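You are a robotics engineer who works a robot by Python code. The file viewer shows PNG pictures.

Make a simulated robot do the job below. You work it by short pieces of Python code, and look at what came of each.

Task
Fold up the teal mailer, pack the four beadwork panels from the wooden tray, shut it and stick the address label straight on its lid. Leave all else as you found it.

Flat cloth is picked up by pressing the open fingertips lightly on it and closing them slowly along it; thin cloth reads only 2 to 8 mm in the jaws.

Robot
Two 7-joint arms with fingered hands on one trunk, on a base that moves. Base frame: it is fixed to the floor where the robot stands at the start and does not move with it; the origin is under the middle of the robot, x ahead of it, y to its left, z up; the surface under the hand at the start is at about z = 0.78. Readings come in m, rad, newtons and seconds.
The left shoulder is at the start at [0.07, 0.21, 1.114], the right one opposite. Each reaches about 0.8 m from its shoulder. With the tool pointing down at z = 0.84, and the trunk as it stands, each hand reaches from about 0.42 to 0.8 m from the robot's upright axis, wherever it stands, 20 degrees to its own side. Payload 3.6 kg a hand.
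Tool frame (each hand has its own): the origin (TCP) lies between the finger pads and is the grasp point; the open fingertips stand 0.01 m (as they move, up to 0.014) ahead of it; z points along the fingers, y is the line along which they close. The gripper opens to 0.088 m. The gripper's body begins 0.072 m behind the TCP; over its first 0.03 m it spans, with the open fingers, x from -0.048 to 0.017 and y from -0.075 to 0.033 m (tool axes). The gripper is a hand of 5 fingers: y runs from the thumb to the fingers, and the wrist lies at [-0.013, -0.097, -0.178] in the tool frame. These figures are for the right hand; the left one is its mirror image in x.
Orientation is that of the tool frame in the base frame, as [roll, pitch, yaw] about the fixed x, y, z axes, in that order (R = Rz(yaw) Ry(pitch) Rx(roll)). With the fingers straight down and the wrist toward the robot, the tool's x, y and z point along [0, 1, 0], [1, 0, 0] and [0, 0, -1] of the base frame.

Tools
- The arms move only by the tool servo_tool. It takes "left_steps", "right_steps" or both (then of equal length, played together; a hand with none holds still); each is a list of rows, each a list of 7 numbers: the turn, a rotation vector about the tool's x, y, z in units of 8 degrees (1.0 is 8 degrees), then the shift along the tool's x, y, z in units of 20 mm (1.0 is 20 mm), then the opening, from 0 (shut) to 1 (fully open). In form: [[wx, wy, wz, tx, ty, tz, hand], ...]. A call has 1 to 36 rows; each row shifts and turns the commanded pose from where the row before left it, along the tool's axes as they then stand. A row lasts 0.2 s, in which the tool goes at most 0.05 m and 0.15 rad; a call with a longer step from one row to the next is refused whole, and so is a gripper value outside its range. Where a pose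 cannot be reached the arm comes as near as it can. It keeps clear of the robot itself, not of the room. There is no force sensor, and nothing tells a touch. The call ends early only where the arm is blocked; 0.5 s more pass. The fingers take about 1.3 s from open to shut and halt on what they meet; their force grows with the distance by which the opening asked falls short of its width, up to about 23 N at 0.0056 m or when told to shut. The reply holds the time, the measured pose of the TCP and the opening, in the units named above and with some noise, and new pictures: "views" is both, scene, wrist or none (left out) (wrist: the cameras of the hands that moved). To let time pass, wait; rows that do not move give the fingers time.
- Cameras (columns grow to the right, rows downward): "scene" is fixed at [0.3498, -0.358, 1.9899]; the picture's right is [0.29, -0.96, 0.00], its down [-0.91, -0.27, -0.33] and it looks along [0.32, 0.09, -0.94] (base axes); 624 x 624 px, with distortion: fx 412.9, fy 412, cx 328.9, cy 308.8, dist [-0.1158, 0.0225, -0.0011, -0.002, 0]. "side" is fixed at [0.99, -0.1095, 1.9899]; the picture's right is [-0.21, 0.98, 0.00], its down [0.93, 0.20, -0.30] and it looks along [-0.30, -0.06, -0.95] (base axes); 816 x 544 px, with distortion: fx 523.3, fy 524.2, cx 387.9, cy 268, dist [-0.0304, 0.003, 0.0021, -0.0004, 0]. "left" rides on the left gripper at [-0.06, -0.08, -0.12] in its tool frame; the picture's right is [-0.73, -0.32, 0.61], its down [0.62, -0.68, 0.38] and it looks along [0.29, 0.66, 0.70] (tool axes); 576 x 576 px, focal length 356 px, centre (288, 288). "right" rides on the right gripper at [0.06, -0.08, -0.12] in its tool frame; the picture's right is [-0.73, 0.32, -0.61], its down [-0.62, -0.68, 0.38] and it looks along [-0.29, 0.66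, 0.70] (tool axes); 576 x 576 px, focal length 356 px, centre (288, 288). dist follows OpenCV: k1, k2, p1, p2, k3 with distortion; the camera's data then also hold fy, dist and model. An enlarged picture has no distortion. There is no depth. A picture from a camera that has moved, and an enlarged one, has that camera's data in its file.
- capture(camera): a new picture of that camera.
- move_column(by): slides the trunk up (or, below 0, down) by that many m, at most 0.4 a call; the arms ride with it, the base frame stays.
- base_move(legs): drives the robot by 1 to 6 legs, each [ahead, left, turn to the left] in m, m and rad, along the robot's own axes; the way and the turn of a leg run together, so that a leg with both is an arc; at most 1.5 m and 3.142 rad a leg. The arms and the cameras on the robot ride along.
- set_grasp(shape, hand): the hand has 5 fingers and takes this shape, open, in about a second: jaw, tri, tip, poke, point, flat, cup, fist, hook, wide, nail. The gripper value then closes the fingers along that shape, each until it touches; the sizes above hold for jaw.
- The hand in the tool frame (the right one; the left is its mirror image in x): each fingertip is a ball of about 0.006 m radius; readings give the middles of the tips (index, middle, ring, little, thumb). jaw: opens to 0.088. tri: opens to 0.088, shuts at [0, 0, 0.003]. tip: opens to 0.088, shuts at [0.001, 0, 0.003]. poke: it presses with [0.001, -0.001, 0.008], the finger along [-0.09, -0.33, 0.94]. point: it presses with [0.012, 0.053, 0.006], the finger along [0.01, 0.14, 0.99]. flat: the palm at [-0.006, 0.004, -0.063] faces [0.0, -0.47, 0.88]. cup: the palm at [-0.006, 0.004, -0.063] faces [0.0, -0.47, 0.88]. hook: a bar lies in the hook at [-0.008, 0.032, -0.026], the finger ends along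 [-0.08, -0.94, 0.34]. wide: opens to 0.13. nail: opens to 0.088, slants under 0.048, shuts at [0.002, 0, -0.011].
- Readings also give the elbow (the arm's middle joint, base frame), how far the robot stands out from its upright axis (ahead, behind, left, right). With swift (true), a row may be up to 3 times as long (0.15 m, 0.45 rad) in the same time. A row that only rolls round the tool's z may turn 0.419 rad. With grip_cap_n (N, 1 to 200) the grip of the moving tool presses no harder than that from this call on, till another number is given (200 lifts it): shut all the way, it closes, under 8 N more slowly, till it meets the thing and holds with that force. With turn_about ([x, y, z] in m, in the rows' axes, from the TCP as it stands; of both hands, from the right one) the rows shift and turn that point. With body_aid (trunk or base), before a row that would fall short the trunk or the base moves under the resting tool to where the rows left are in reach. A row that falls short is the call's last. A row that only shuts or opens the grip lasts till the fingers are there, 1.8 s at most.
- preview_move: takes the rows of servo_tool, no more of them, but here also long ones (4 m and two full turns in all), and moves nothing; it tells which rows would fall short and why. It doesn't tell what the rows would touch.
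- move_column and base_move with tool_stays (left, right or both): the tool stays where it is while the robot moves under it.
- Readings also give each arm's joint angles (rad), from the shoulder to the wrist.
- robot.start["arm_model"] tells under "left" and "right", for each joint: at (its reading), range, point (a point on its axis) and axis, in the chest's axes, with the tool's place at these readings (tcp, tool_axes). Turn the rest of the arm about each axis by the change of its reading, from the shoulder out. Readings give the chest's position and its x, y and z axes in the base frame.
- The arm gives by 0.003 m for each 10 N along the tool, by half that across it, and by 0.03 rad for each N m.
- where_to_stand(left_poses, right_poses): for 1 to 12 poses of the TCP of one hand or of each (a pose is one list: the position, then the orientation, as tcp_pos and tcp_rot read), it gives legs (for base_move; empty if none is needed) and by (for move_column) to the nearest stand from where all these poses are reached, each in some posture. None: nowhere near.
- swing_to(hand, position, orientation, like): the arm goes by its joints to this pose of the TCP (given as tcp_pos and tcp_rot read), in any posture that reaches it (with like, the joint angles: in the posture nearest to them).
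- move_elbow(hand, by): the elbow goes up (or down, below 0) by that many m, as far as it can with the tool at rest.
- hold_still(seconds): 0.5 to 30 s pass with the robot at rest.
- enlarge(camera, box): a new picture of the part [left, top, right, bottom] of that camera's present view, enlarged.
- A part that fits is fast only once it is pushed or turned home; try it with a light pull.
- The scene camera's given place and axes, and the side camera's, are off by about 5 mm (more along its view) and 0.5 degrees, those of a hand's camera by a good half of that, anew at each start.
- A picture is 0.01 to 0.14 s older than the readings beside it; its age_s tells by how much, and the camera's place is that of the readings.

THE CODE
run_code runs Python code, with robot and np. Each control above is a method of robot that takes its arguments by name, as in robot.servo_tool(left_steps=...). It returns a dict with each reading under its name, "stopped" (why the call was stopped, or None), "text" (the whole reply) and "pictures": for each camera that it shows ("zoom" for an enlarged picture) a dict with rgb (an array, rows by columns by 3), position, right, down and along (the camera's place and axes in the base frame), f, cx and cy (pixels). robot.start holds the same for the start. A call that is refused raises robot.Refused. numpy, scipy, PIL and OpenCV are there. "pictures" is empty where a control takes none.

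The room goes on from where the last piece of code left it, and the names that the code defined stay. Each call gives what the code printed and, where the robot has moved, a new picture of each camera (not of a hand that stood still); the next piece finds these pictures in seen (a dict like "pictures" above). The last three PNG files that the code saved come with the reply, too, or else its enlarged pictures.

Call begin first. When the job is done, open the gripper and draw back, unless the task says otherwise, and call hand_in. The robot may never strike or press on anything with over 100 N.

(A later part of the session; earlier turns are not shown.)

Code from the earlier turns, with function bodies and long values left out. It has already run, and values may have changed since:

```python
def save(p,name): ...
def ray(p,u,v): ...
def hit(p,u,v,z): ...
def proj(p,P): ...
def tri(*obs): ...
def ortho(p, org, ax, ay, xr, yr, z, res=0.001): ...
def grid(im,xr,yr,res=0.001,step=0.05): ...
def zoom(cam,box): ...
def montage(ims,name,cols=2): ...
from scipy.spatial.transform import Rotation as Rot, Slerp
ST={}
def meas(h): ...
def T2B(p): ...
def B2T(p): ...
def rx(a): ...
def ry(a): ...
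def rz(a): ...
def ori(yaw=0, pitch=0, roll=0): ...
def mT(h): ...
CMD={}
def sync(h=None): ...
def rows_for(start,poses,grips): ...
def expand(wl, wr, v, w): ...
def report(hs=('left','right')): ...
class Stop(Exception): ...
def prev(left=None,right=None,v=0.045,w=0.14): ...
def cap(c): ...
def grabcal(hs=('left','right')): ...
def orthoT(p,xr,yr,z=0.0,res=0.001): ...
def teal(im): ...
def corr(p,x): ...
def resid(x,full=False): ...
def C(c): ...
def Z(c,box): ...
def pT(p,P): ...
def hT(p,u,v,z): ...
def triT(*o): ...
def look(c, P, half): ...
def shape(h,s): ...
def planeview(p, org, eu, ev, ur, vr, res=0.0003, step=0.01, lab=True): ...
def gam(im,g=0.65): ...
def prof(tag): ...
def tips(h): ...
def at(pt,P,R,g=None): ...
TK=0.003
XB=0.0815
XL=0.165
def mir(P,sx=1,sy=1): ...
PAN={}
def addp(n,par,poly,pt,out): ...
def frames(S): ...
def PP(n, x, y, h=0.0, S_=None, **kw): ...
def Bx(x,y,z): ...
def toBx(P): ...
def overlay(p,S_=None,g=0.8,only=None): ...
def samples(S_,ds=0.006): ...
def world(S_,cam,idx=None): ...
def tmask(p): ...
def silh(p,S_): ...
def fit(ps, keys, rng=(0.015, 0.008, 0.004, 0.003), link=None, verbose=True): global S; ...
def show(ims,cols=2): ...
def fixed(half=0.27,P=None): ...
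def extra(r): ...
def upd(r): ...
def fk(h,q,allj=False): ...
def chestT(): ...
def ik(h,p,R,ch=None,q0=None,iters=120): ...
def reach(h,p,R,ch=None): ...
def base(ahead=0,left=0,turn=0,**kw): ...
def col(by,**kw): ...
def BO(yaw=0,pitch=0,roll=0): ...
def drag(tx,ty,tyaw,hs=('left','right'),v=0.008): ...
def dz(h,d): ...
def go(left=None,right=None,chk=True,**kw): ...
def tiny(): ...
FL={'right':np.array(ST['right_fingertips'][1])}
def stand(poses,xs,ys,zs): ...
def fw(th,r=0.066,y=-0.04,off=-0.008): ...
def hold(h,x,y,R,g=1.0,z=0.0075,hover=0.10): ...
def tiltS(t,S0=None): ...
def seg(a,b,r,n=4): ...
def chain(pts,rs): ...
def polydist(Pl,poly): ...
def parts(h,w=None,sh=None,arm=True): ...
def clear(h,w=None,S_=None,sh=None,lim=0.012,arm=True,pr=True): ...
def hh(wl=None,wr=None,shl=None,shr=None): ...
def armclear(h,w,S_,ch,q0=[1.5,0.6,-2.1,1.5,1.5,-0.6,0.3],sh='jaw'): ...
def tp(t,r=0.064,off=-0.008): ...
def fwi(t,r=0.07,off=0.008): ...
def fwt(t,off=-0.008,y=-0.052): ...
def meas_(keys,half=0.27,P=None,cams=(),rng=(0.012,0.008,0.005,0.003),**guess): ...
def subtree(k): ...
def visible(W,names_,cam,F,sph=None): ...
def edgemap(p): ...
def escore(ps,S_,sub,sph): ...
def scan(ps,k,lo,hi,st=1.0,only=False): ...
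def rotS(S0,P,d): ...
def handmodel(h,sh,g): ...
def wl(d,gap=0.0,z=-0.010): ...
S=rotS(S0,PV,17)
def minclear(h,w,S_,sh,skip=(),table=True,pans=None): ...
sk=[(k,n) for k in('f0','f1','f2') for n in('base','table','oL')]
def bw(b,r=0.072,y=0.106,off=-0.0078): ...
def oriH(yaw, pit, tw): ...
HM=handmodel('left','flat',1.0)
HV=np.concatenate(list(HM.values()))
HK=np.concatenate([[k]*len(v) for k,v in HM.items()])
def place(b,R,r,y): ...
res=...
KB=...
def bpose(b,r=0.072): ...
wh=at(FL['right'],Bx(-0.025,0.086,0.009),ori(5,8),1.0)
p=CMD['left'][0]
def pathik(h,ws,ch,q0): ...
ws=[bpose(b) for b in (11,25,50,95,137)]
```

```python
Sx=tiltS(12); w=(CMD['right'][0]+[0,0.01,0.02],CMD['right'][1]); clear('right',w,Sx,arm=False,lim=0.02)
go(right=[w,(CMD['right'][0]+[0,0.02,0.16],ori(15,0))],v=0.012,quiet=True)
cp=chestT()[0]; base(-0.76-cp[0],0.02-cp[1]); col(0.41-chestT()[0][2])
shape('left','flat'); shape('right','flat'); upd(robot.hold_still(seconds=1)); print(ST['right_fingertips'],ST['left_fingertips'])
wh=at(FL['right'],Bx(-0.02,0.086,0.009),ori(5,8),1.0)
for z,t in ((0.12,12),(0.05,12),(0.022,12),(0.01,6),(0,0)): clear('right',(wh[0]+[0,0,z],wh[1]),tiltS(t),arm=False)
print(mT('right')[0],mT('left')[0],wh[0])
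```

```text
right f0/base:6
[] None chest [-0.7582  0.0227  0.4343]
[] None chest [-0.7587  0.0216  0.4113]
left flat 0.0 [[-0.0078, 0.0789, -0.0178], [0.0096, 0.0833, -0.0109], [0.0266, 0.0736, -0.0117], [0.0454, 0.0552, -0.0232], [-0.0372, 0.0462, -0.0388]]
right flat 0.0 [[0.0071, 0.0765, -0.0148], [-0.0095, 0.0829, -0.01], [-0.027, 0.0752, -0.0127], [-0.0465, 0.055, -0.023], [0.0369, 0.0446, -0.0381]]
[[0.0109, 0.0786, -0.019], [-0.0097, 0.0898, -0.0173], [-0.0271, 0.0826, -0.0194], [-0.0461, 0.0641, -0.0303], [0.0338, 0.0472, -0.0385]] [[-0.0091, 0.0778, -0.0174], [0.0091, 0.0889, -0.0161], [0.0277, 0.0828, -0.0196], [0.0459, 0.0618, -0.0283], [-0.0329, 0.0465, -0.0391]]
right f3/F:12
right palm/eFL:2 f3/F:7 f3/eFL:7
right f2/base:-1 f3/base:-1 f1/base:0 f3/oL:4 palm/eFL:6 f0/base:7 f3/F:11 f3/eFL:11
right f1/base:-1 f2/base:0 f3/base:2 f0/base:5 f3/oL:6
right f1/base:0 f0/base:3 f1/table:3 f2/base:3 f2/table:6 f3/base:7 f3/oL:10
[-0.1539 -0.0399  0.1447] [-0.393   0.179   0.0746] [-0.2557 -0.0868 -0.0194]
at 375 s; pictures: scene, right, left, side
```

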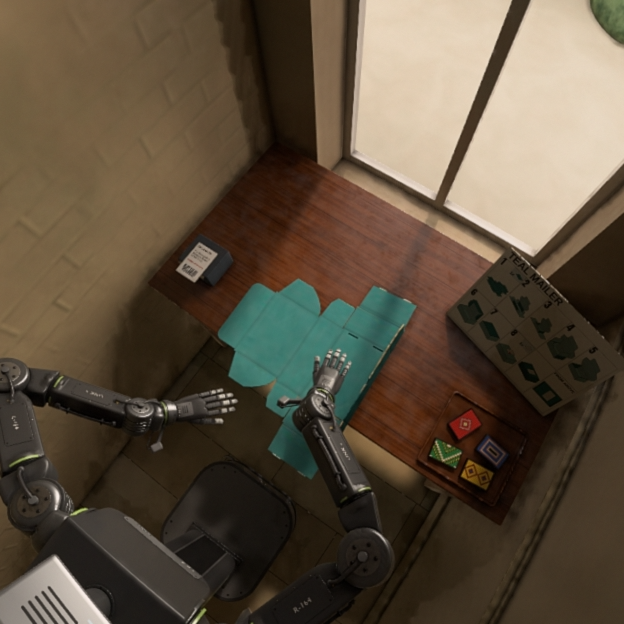

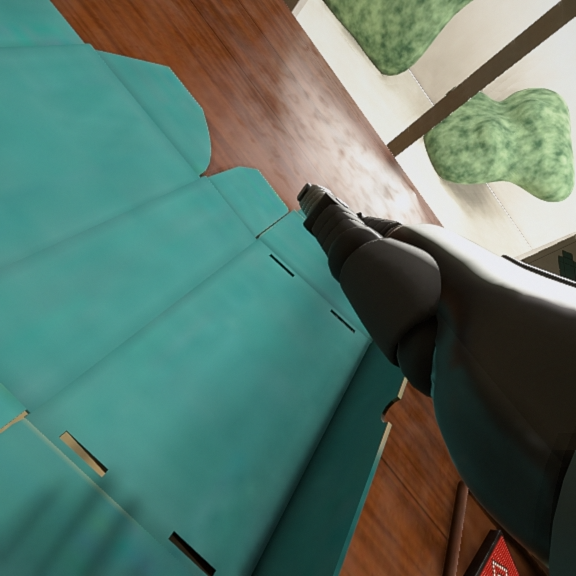

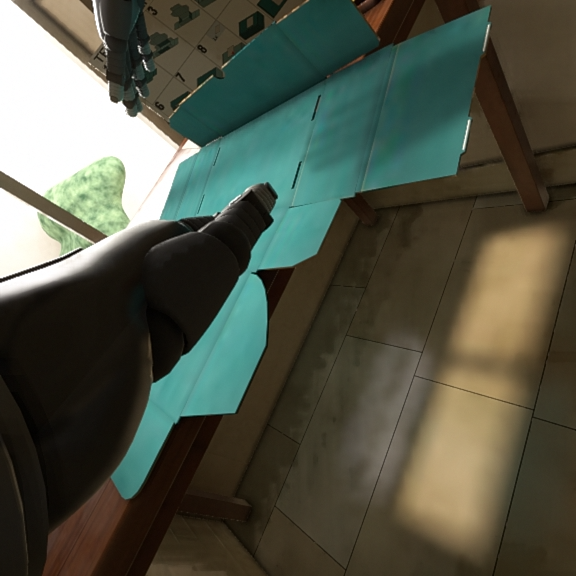

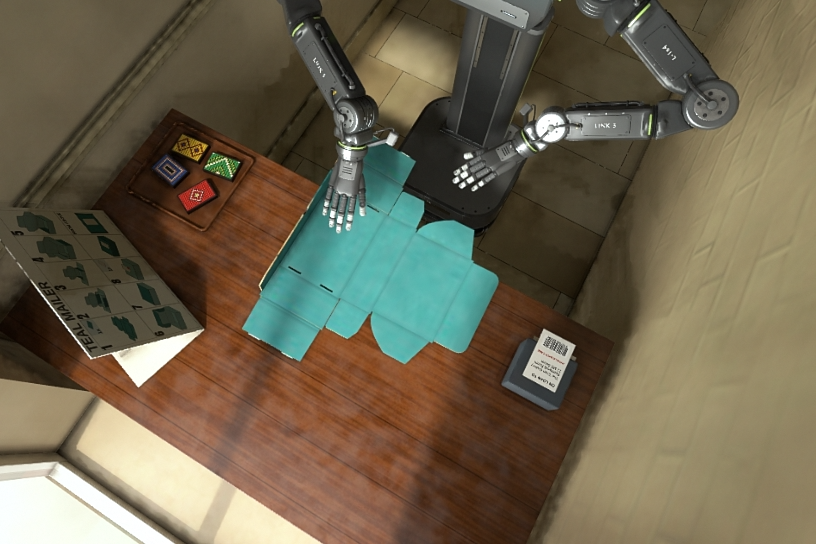

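```python
go(right=[(wh[0]+[0,0.015,0.13],wh[1]),(wh[0]+[0,0.015,0.04],wh[1])],quiet=True); sync('right')
go(right=[(wh[0]+[0,0.012,0.02],wh[1]),(wh[0]+[0,0,0.003],wh[1]),(wh[0]+[0,0,-0.010],wh[1])],v=0.005); print(toBx(tips('right')))
ps=meas_(['x','y','yaw','B'],half=0.36,P=Bx(0.05,0,0.02))
w0=bpose(11); d=w0[1]@np.array([0,0.755,0.656]); print(w0[0],d)
wa=(w0[0]+np.array([-0.10,0.05,-0.02]),w0[1])
print(B2T(ST['left_elbow']))
r=upd(robot.move_elbow(hand='left',by=-0.15)); print(extra(r),B2T(ST['left_elbow']),ST['left_joint angles']); sync('left')
prev(left=[wa,w0]+[bpose(b) for b in (25,50,95,137)]); tiny()
```

```text
right p [-0.2556 -0.0871 -0.0269] err mm [ 0.1 -0.3  2.5] deg [-0. -1. -0.] w 0.0002 q [ 1.22  0.59 -2.06  1.77  0.11 -1.01  1.86]
[[-0.0014  0.0945  0.0077]
 [-0.0199  0.0842  0.0073]
 [-0.0391  0.0916  0.0064]
 [-0.0591  0.1104  0.0131]
 [ 0.0196  0.1334  0.0184]]
{'x': -0.0842, 'y': -0.066, 'yaw': 91.4, 'B': 11.6} n 560 med mm 0.64
[-0.2314  0.1141 -0.072 ] [ 0.8503 -0.4907  0.1911]
[-0.5885  0.5148  0.3535]
[] [-0.7039  0.4563  0.1996] [-0.199, 0.852, -0.297, 2.386, 0.654, -0.949, 0.082]
every row is in reach
left fingertips at the last pose, as now bent (base frame): [[0.481, -0.269, 0.831], [0.499, -0.278, 0.838], [0.514, -0.268, 0.847], [0.526, -0.245, 0.859], [0.449, -0.238, 0.836]]
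at 382 s; pictures: scene, right, side, t032.png
```

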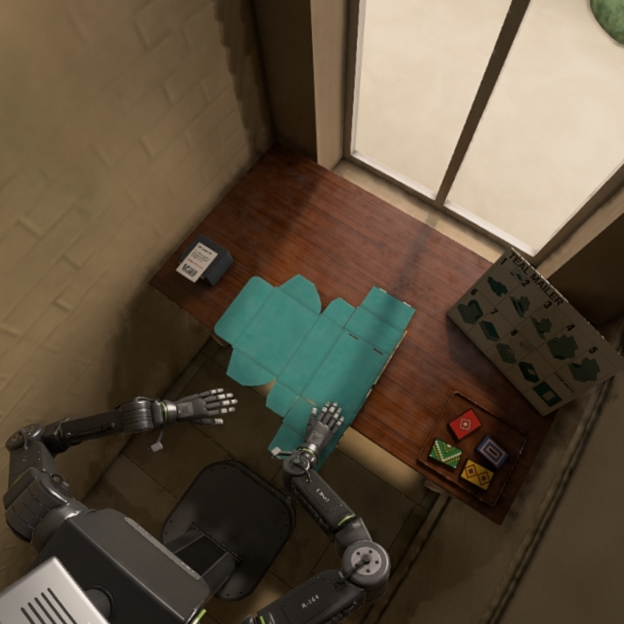

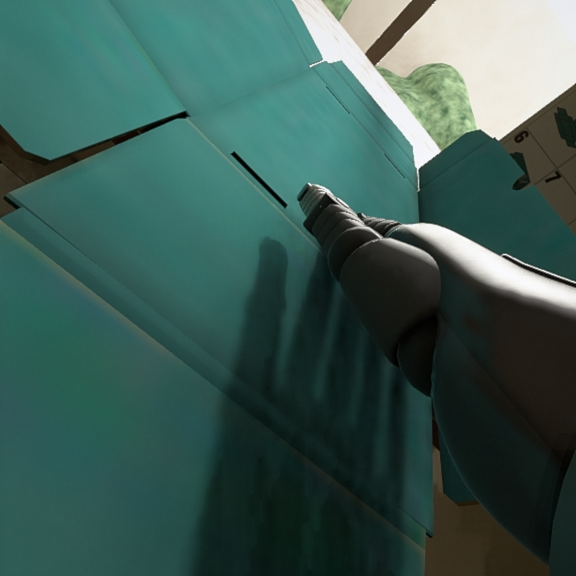

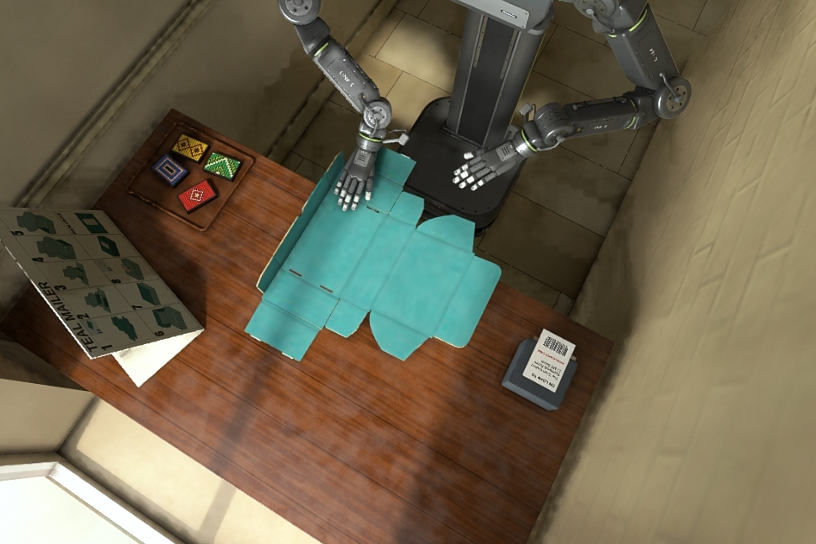

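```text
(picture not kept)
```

```python
def pathclear(h,wps,S_=None,sh=None,skip=(),n=0.012):
    out=expand(wps if h=='left' else None,wps if h=='right' else None,n,0.08)[h]
    c=[minclear(h,w,S_ or S,sh or ST[h+'_shape'],skip) for w in out]; i=int(np.argmin([x[0] for x in c])); print(h,'min clear %.1f mm'%(c[i][0]*1000),str(c[i][1]),c[i][2],'at',i+1,'/',len(c)); return c[i][0]
go(right=[dz('right',-0.005)],v=0.004)
wa=(w0[0]+np.array([-0.115,0.055,-0.02]),w0[1]); wb=(w0[0]+np.array([-0.03,0.012,-0.012]),w0[1])
assert pathclear('left',[wa,wb])>0.004
go(left=[wa]); sync('left'); go(left=[wb],v=0.012); print(tips('left'))
a=look('left',tips('left')[1],0.06); b=look('right',tips('left')[1],0.06); show([gam(a['rgb'],0.6),gam(b['rgb'],0.6)])
```

```text
right p [-0.253  -0.0864 -0.0289] err mm [2.7 0.4 5.5] deg [ 0.  -2.1 -0.1] w 0.0806 q [ 1.2   0.59 -2.05  1.75  0.08 -1.01  1.87]
left min clear 15.2 mm f1 eBL at 23 / 23
left p [-0.346   0.1688 -0.0908] err mm [ 0.4 -0.2  1.2] deg [-0.  -0.2 -0.3] w 0.0 q [-0.23  0.44 -0.5   1.39  0.24  0.58 -0.2 ]
left p [-0.2608  0.1257 -0.0844] err mm [ 0.6 -0.4 -0.4] deg [ 0.1 -0.  -0.1] w 0.0 q [ 0.02  0.32 -0.56  1.21  0.22  0.49 -0.17]
[[-0.2437  0.0853 -0.0167]
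 [-0.2292  0.0962 -0.0045]
 [-0.2264  0.1158 -0.0024]
 [-0.2364  0.1428 -0.0055]
 [-0.2844  0.0832 -0.0345]]
at 388 s; pictures: scene, right, left, side, v033.png
```

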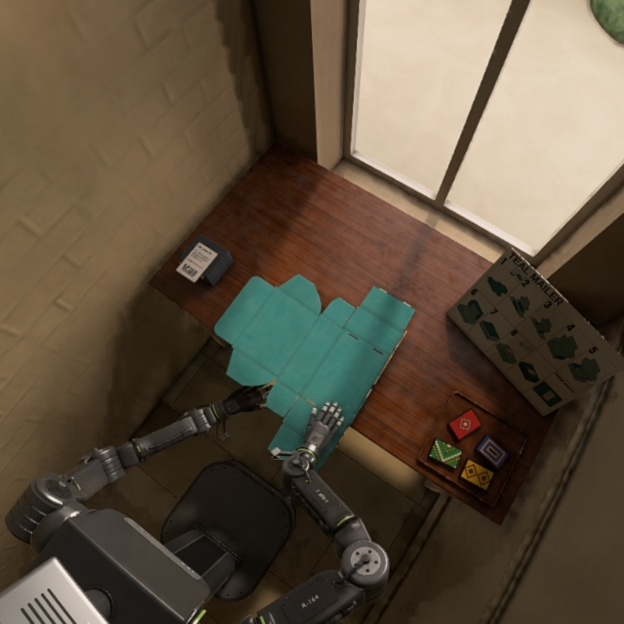

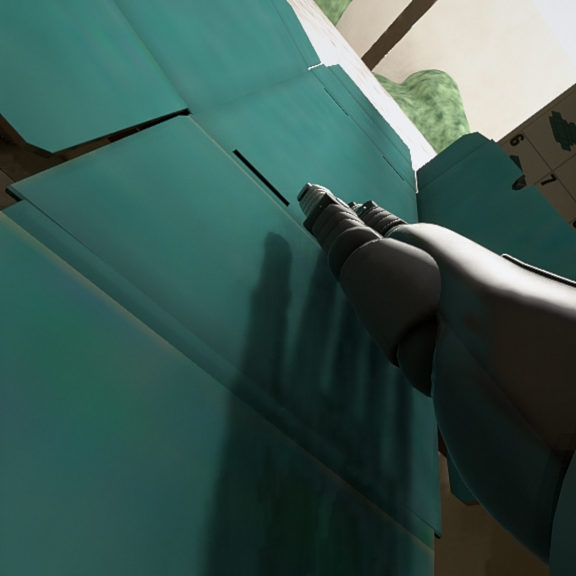

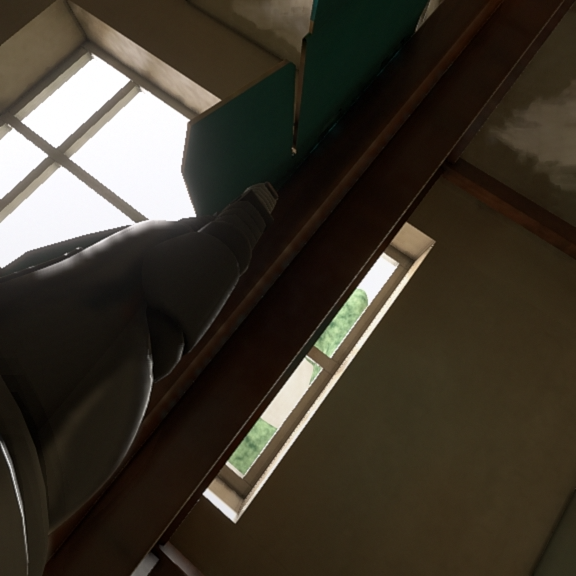

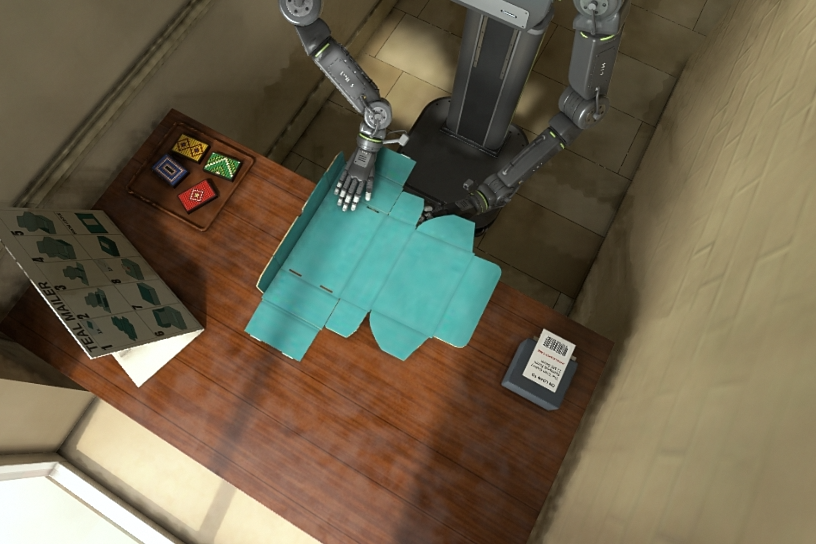

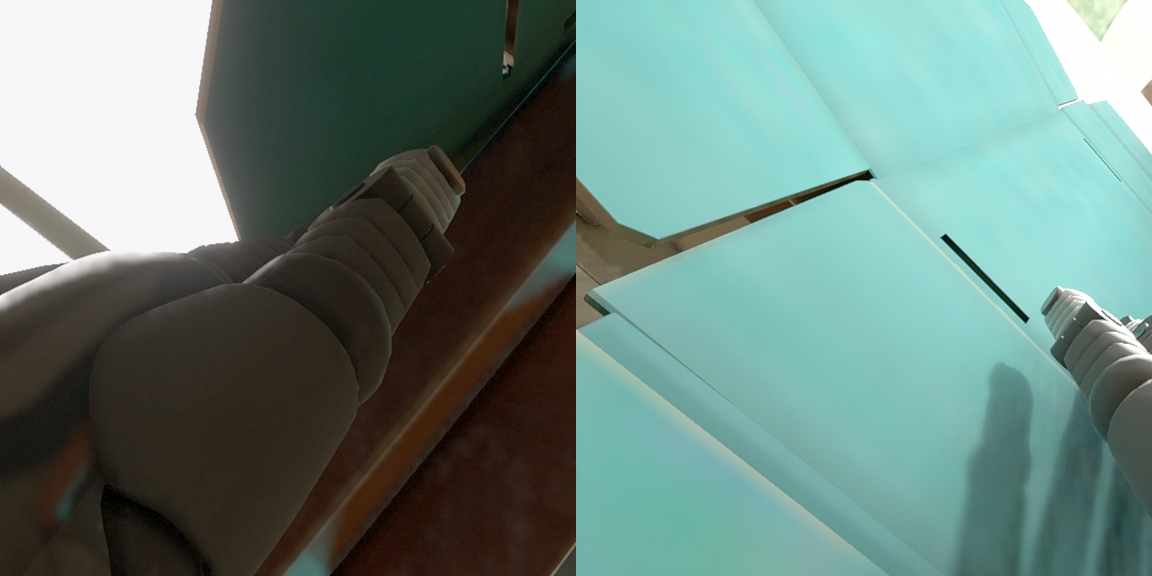

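```python
go(left=[(w0[0]+np.array([-0.012,0.003,-0.003]),w0[1])]+[bpose(b) for b in (12,15,18,22,26,32,38,45)],v=0.006,w=0.05)
ps=meas_(['x','y','yaw','B','lid'],half=0.33,P=Bx(0.05,0,0.06),cams=['right'],B=44,lid=-1,rng=(0.02,0.012,0.006,0.003)); scan(ps,'eBL',-5,40); scan(ps,'dL',-5,30)
show([overlay(p) for p in ps]); print(toBx(tips('left')))
```

```text
left p [-0.2112  0.1196 -0.0227] err mm [-0.1  0.9 -1.4] deg [0.  0.3 0.3] w 0.0 q [ 0.31  0.57 -0.84  1.45  0.2   0.07  0.09]
{'x': -0.0841, 'y': -0.0658, 'yaw': 91.4, 'B': 43.8, 'lid': -2.1} n 534 med mm 0.71
eBL=-1.0(0.21/0.12) dL=0.0(0.30/0.19) [[0.1343 0.1059 0.0326]
 [0.1392 0.0893 0.043 ]
 [0.1564 0.0821 0.0504]
 [0.1849 0.0861 0.0533]
 [0.1427 0.149  0.0226]]
at 393 s; pictures: scene, right, left, side, v034.png
```

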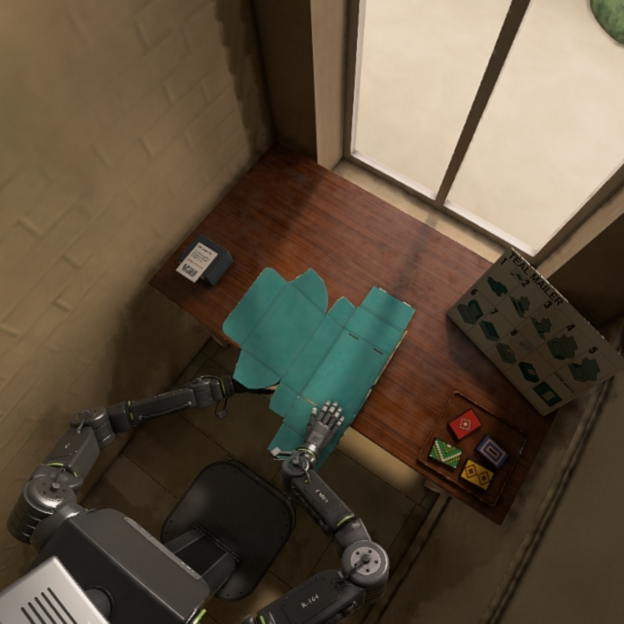

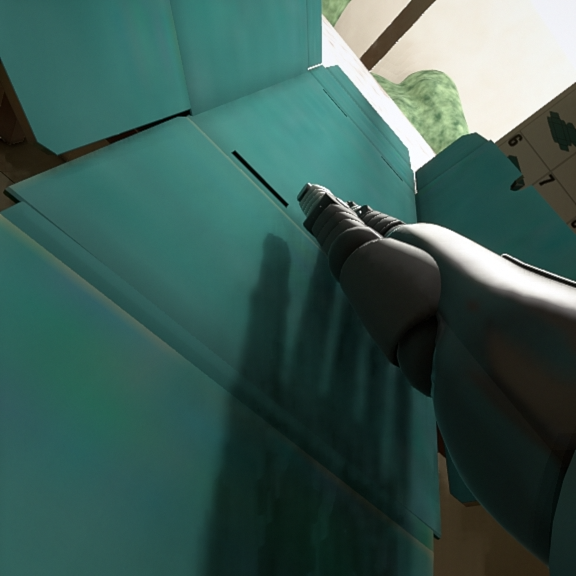

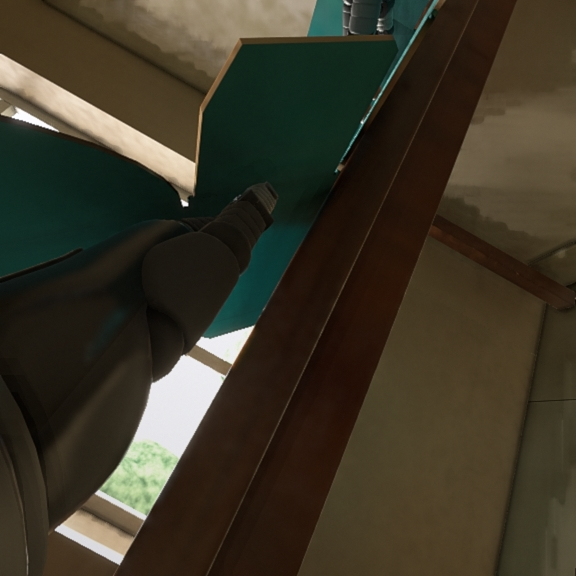

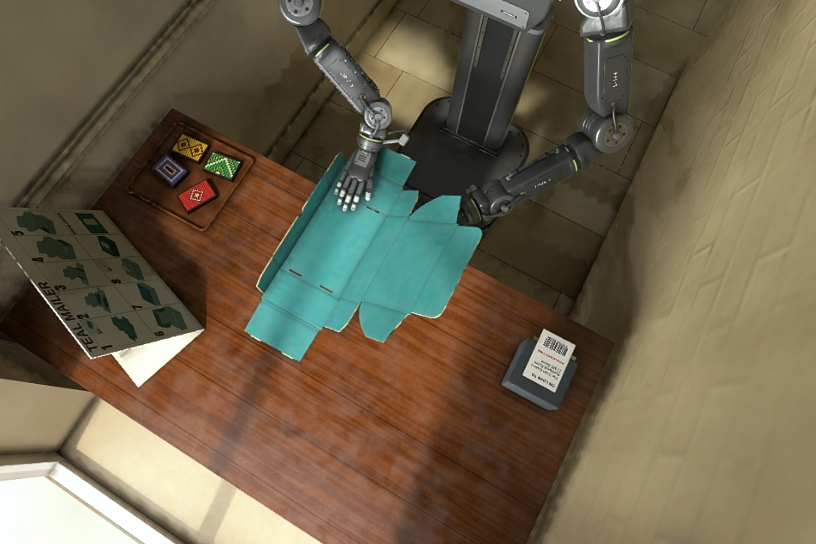

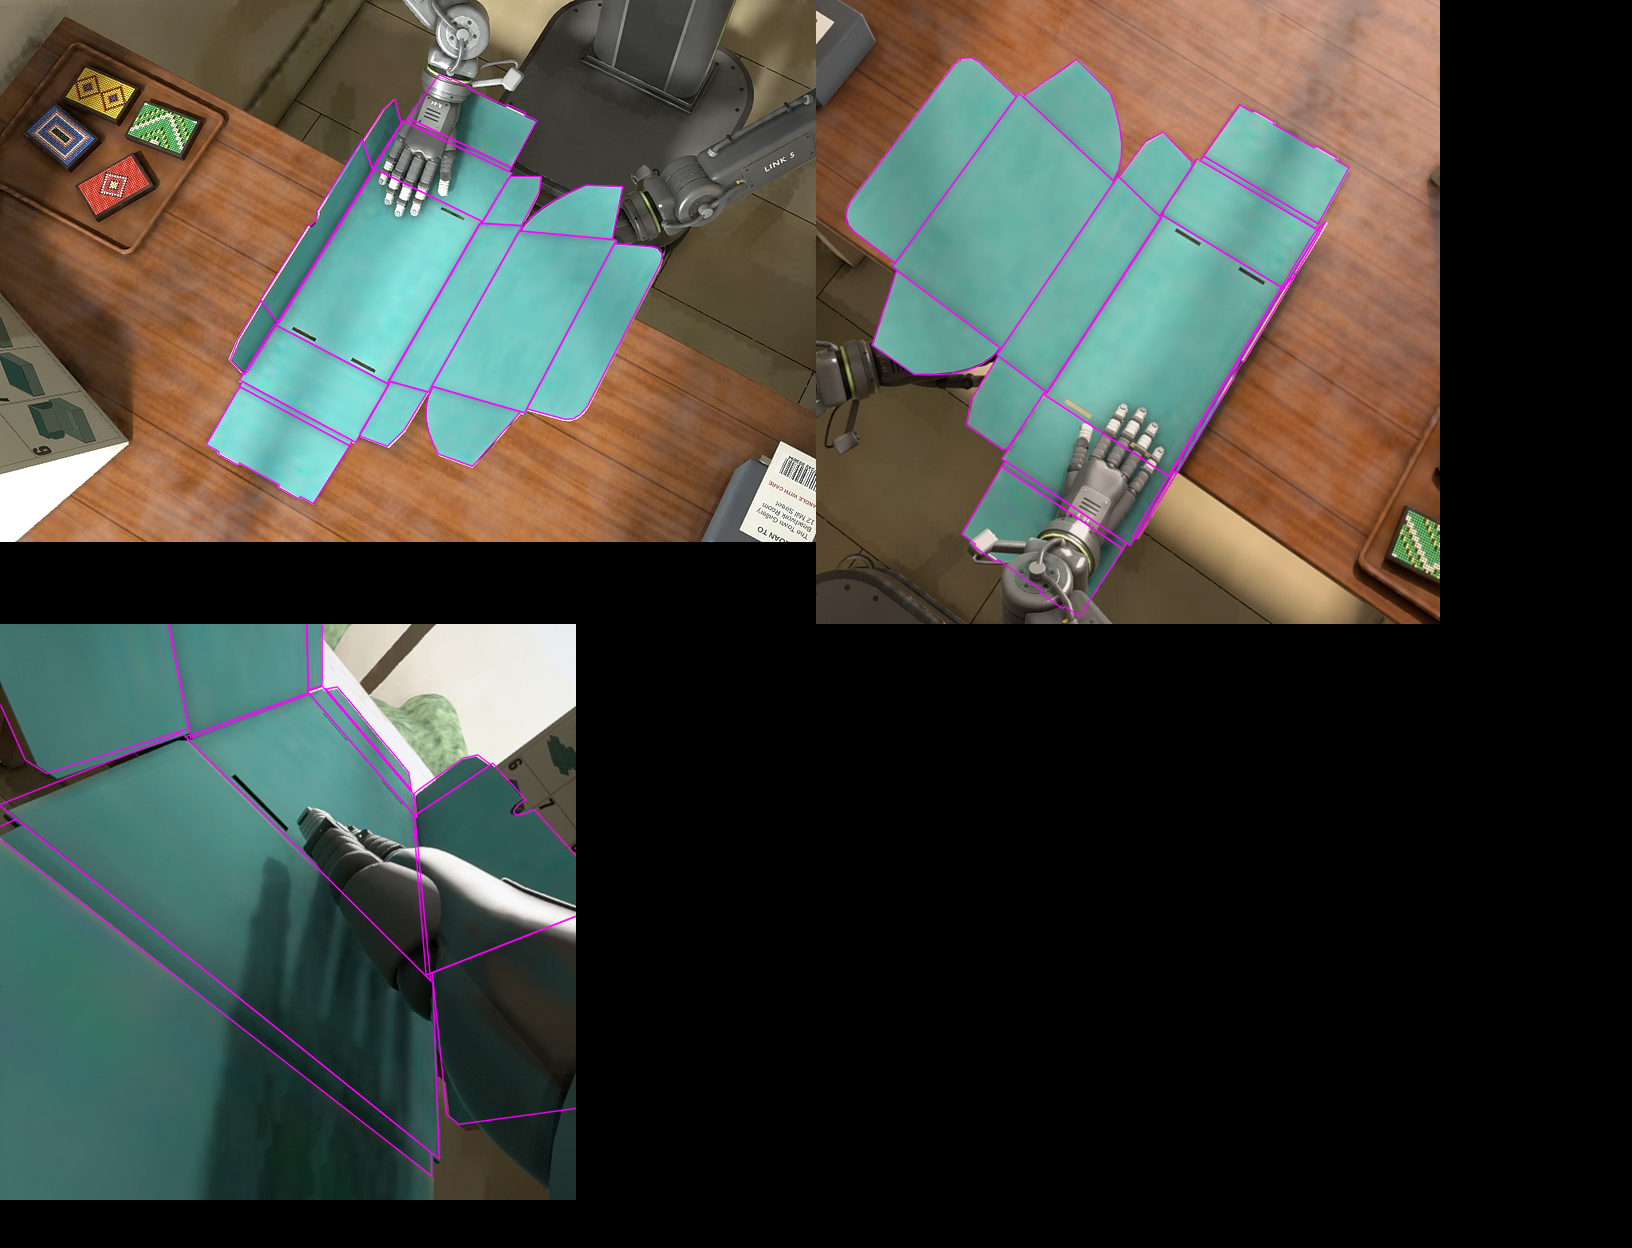

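```python
go(left=[bpose(b) for b in (52,60,68,76,84,92)],v=0.008,w=0.05)
def chkB(b,l):
    S.update(B=b,lid=l); ps=fixed(0.36,Bx(0.0,0,0.12)); fit(ps,['x','y','yaw'],rng=(0.012,0.006,0.003)); ps+=[C('right'),C('left')]
    scan(ps,'B',b-14,b+10); scan(ps,'lid',-6,30); scan(ps,'B',S['B']-6,S['B']+6); scan(ps,'lid',S['lid']-5,S['lid']+5); print(); return ps
ps=chkB(90,0); a=[overlay(p) for p in ps[:2]]
hh(bpose(137),None)
go(left=[bpose(b) for b in (100,108,116)],v=0.008,w=0.05)
ps=chkB(114,4); show(a+[overlay(p) for p in ps[:2]])
```

```text
left p [-0.2103  0.0831  0.0155] err mm [ 0.1 -0.3 -0.6] deg [-0.1  0.1  0.4] w 0.0 q [ 0.58  0.66 -1.12  1.6   0.33 -0.19  0.15]
{'x': -0.084, 'y': -0.0665, 'yaw': 91.3} n 426 med mm 1.68
B=89.0(0.21/0.16) lid=-1.0(0.21/0.11) B=89.0(0.22/0.16) lid=-1.0(0.21/0.13) 
hands [(32, 'f0', 'th'), (39, 'f0', 'f0'), (39, 'th', 'th')]
left p [-0.2079  0.062   0.0238] err mm [1.  1.1 0.1] deg [-0.3  0.1  0.2] w 0.0805 q [ 0.82  0.65 -1.37  1.6   0.51 -0.31  0.12]
{'x': -0.0845, 'y': -0.067, 'yaw': 91.4} n 428 med mm 0.92
B=111.0(0.20/0.14) lid=4.0(0.17/0.09) B=111.0(0.20/0.15) lid=4.0(0.17/0.12)
at 397 s; pictures: scene, left, side, v035.png
```

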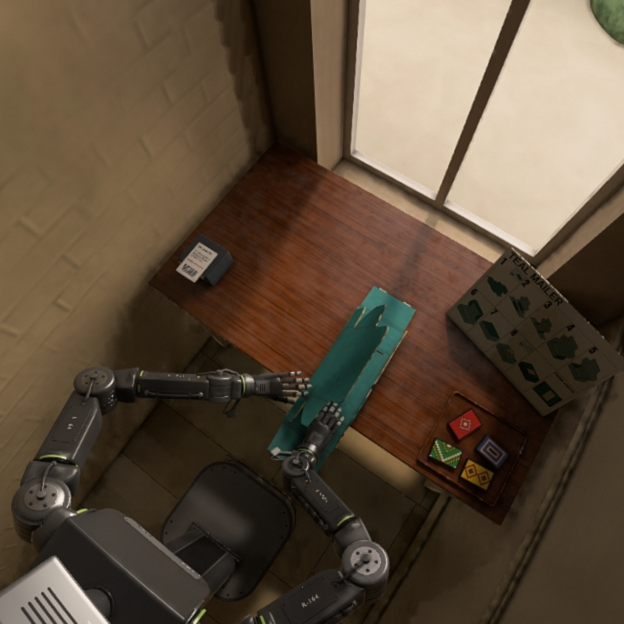

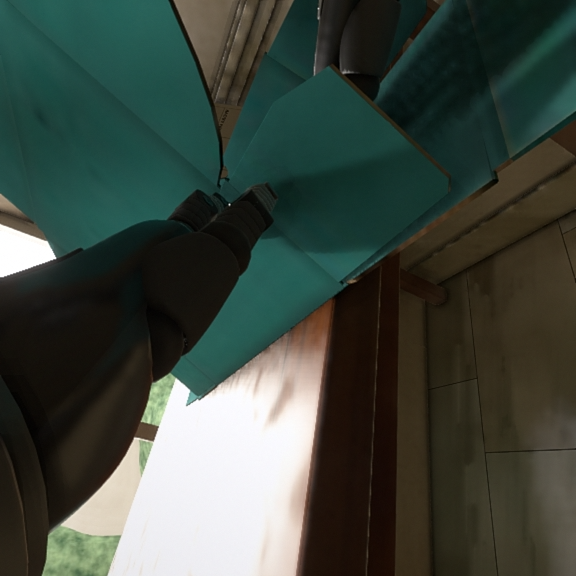

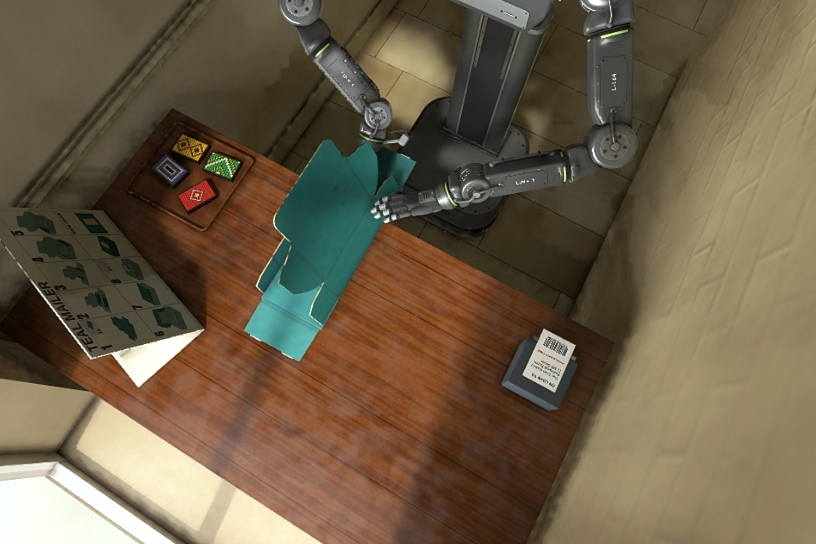

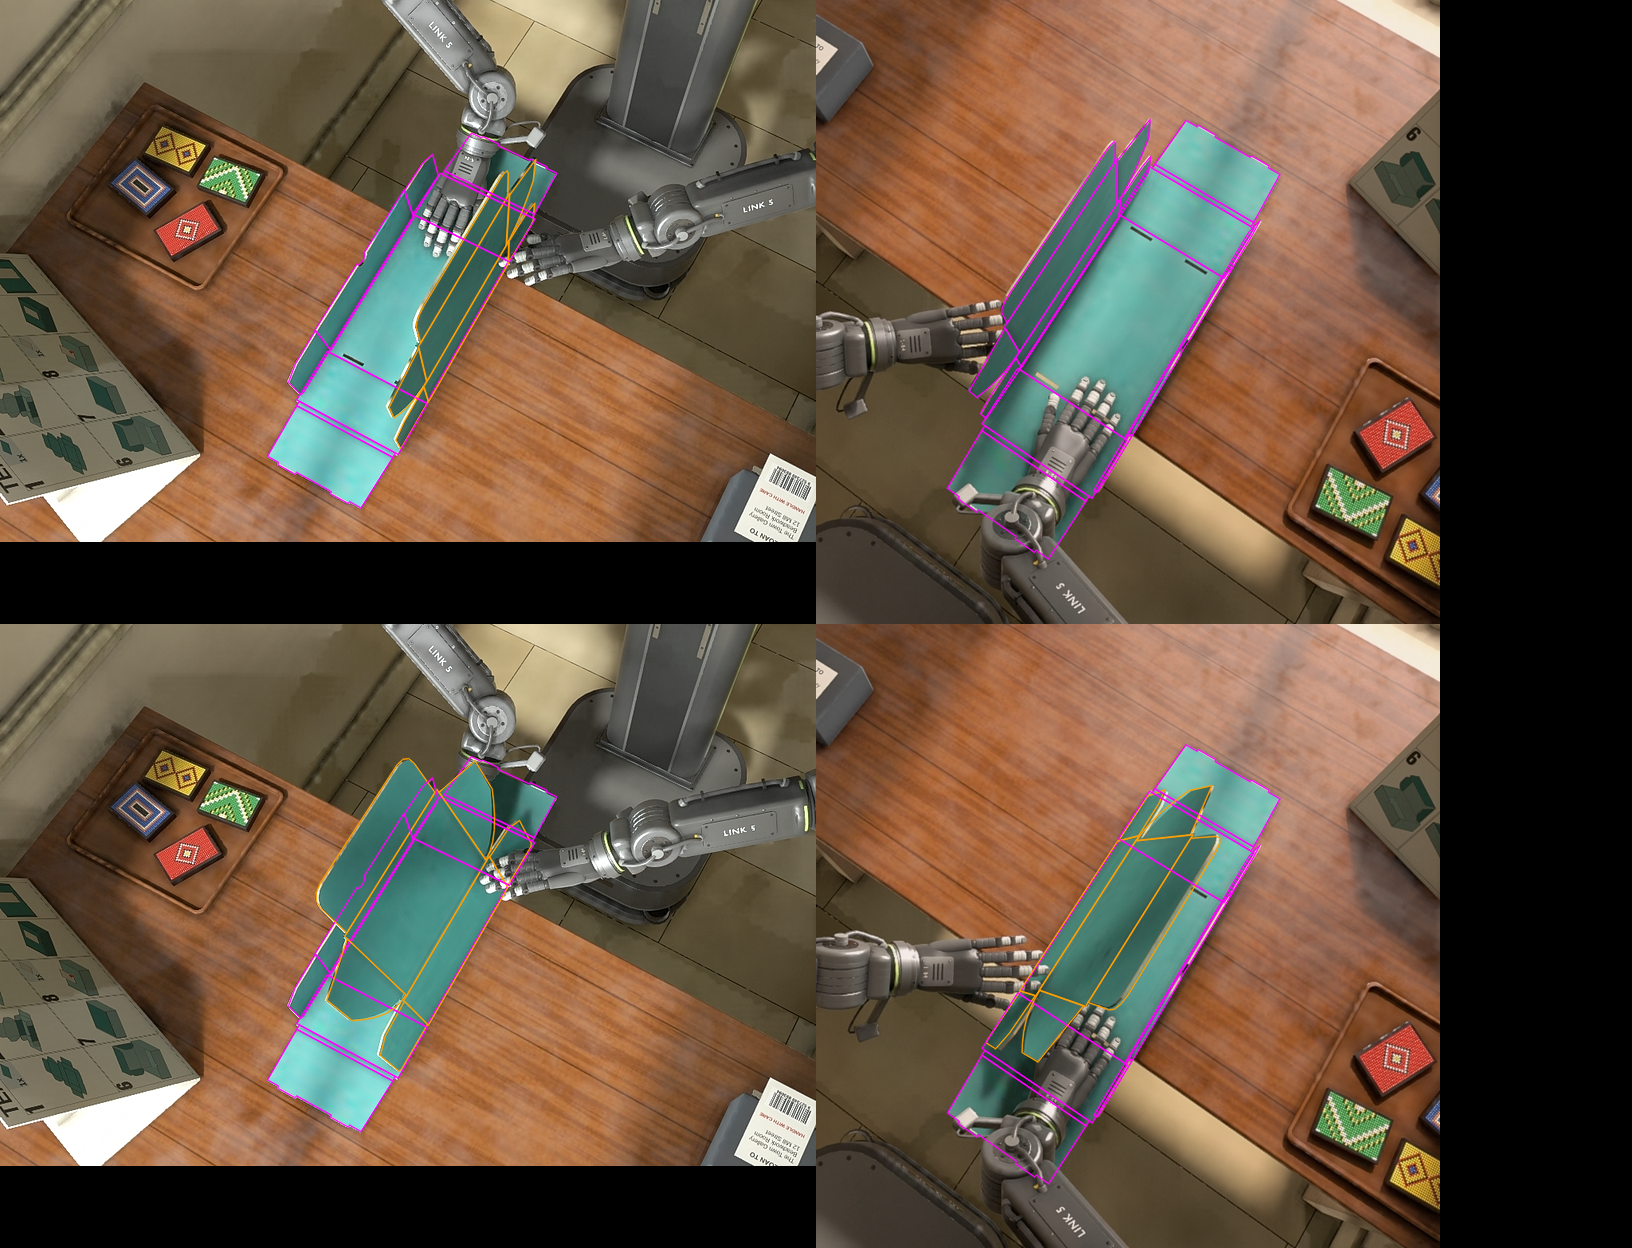

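```python
report()
go(left=[bpose(b) for b in (123,130)],v=0.006,w=0.05)
ps=chkB(126,8); a=[overlay(p) for p in ps[:2]]
clear('right',None,{**S,'B':138,'lid':12},arm=False)
go(left=[bpose(b) for b in (135,140)],v=0.005,w=0.05)
ps=chkB(135,10); show(a+[overlay(p) for p in ps[:2]])
```

```text
left p [-0.2079  0.062   0.0238] err mm [1.  1.1 0.1] deg [-0.3  0.1  0.2] w 0.0805 q [ 0.82  0.65 -1.37  1.6   0.51 -0.31  0.12]
right p [-0.2533 -0.0861 -0.0268] err mm [2.4 0.7 7.6] deg [ 0.2 -2.6 -0.2] w 0.0 q [ 1.2   0.59 -2.05  1.76  0.07 -1.02  1.87]
left p [-0.2076  0.0499  0.0231] err mm [0.2 1.5 0.1] deg [-0.3 -0.1  0.5] w 0.0 q [ 0.94  0.61 -1.48  1.57  0.63 -0.37  0.07]
{'x': -0.0847, 'y': -0.0667, 'yaw': 91.3} n 408 med mm 0.95
B=124.0(0.17/0.13) lid=7.0(0.16/0.08) B=124.0(0.18/0.15) lid=7.0(0.16/0.12) 
right f1/base:-3 f2/base:-1 f0/base:0 f1/table:0 f2/table:2 f3/base:2 f0/table:3 f3/table:5 f3/oL:7 th/oL:10
left p [-0.2047  0.0435  0.019 ] err mm [2.  2.7 0.2] deg [-0.8  0.1  0.2] w 0.0 q [ 1.    0.58 -1.55  1.54  0.71 -0.37  0.03]
{'x': -0.0844, 'y': -0.0667, 'yaw': 91.2} n 358 med mm 0.94
B=130.0(0.18/0.13) lid=10.0(0.16/0.08) B=130.0(0.18/0.15) lid=10.0(0.16/0.13)
at 400 s; pictures: scene, left, side, v036.png
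```

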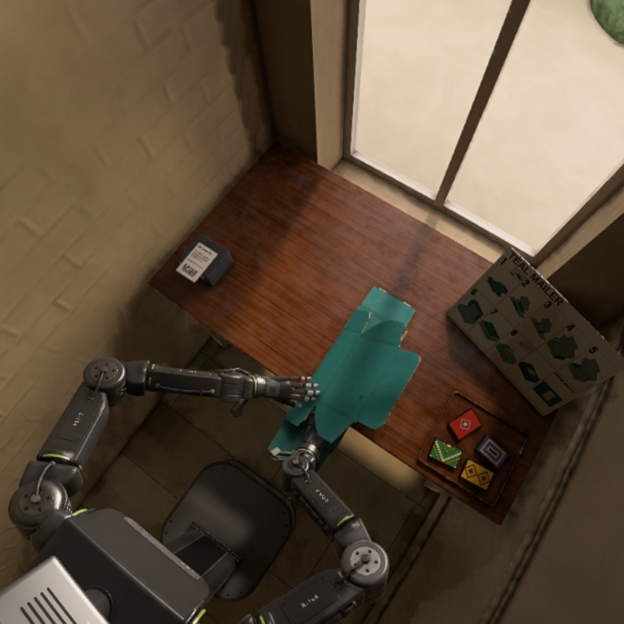

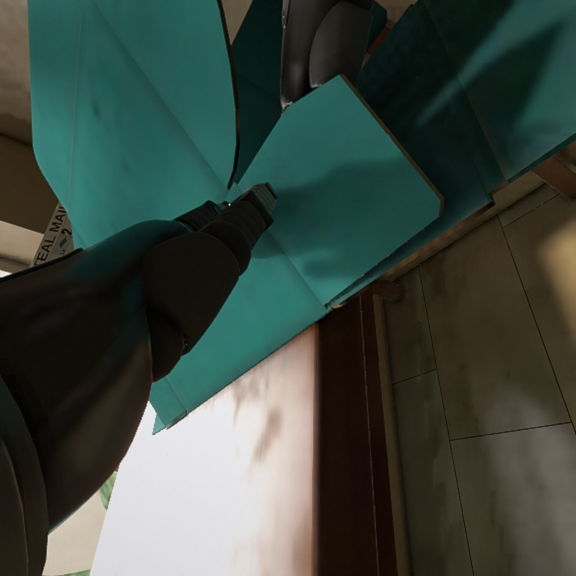

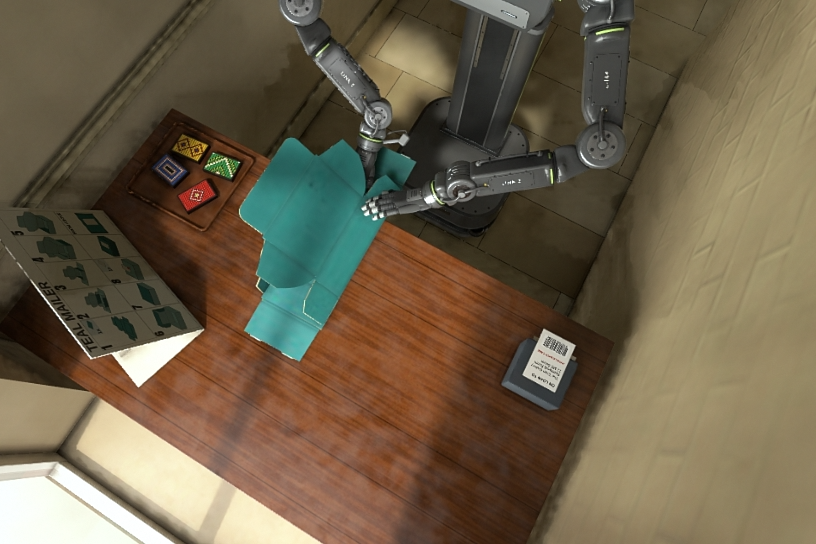

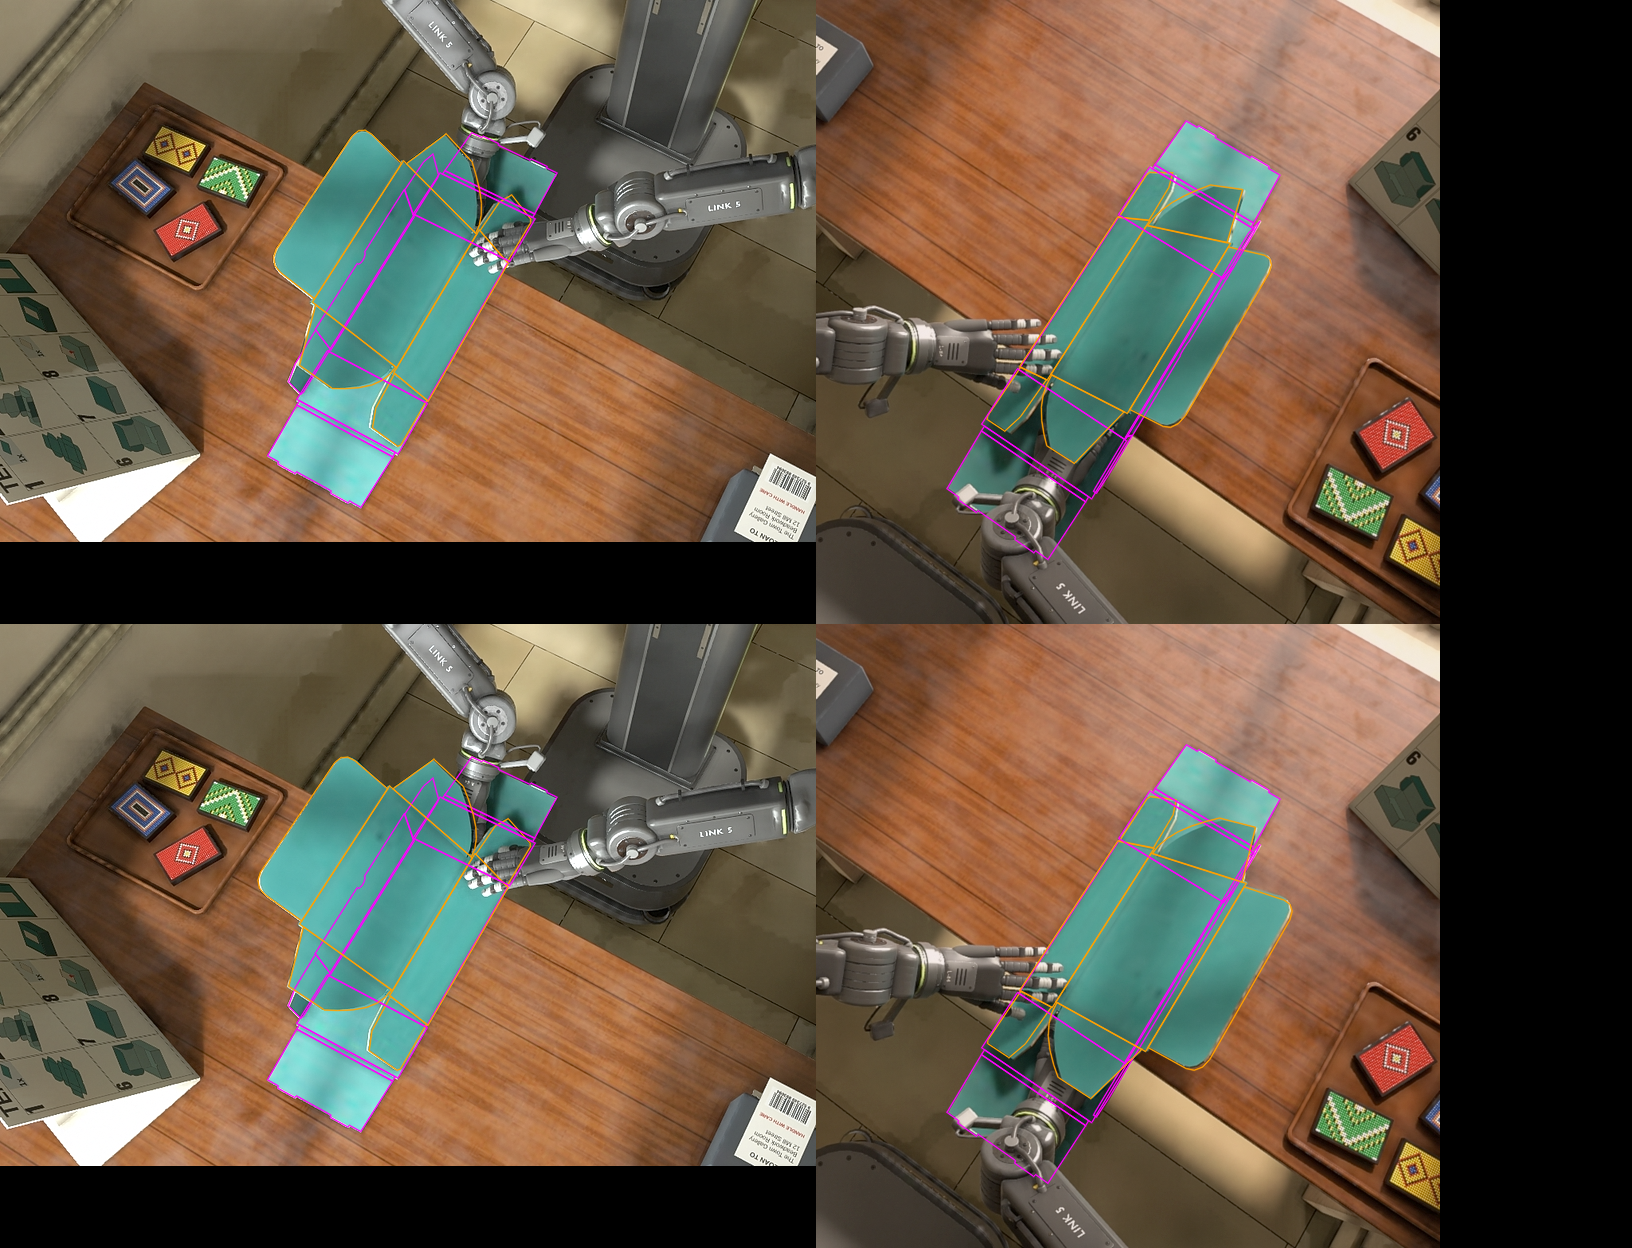

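```python
go(left=[bpose(144)],v=0.004,w=0.05)
ps=chkB(133,11)
go(left=[bpose(b) for b in (135,125,115,105,95,88,82,76,70,64,58)],v=0.006,w=0.04)
upd(robot.hold_still(seconds=1))
ps=chkB(78,5); show([overlay(p) for p in ps])
```

```text
left p [-0.2053  0.04    0.0171] err mm [1.  2.7 1.7] deg [-1.2 -0.1  0.1] w 0.0806 q [ 0.99  0.56 -1.55  1.53  0.71 -0.36  0.03]
{'x': -0.0847, 'y': -0.0662, 'yaw': 91.2} n 469 med mm 1.09
B=132.0(0.18/0.13) lid=10.0(0.17/0.09) B=132.0(0.18/0.16) lid=10.0(0.17/0.14) 
left p [-0.2101  0.1138 -0.0097] err mm [ 1.2  1.1 -2.9] deg [0.3 0.2 0. ] w 0.0 q [ 0.38  0.63 -0.93  1.52  0.23 -0.03  0.11]
{'x': -0.0843, 'y': -0.0659, 'yaw': 91.3} n 527 med mm 0.83
B=79.0(0.16/0.11) lid=0.0(0.19/0.09) B=79.0(0.21/0.14) lid=0.0(0.19/0.13)
at 406 s; pictures: scene, left, side, v037.png
```

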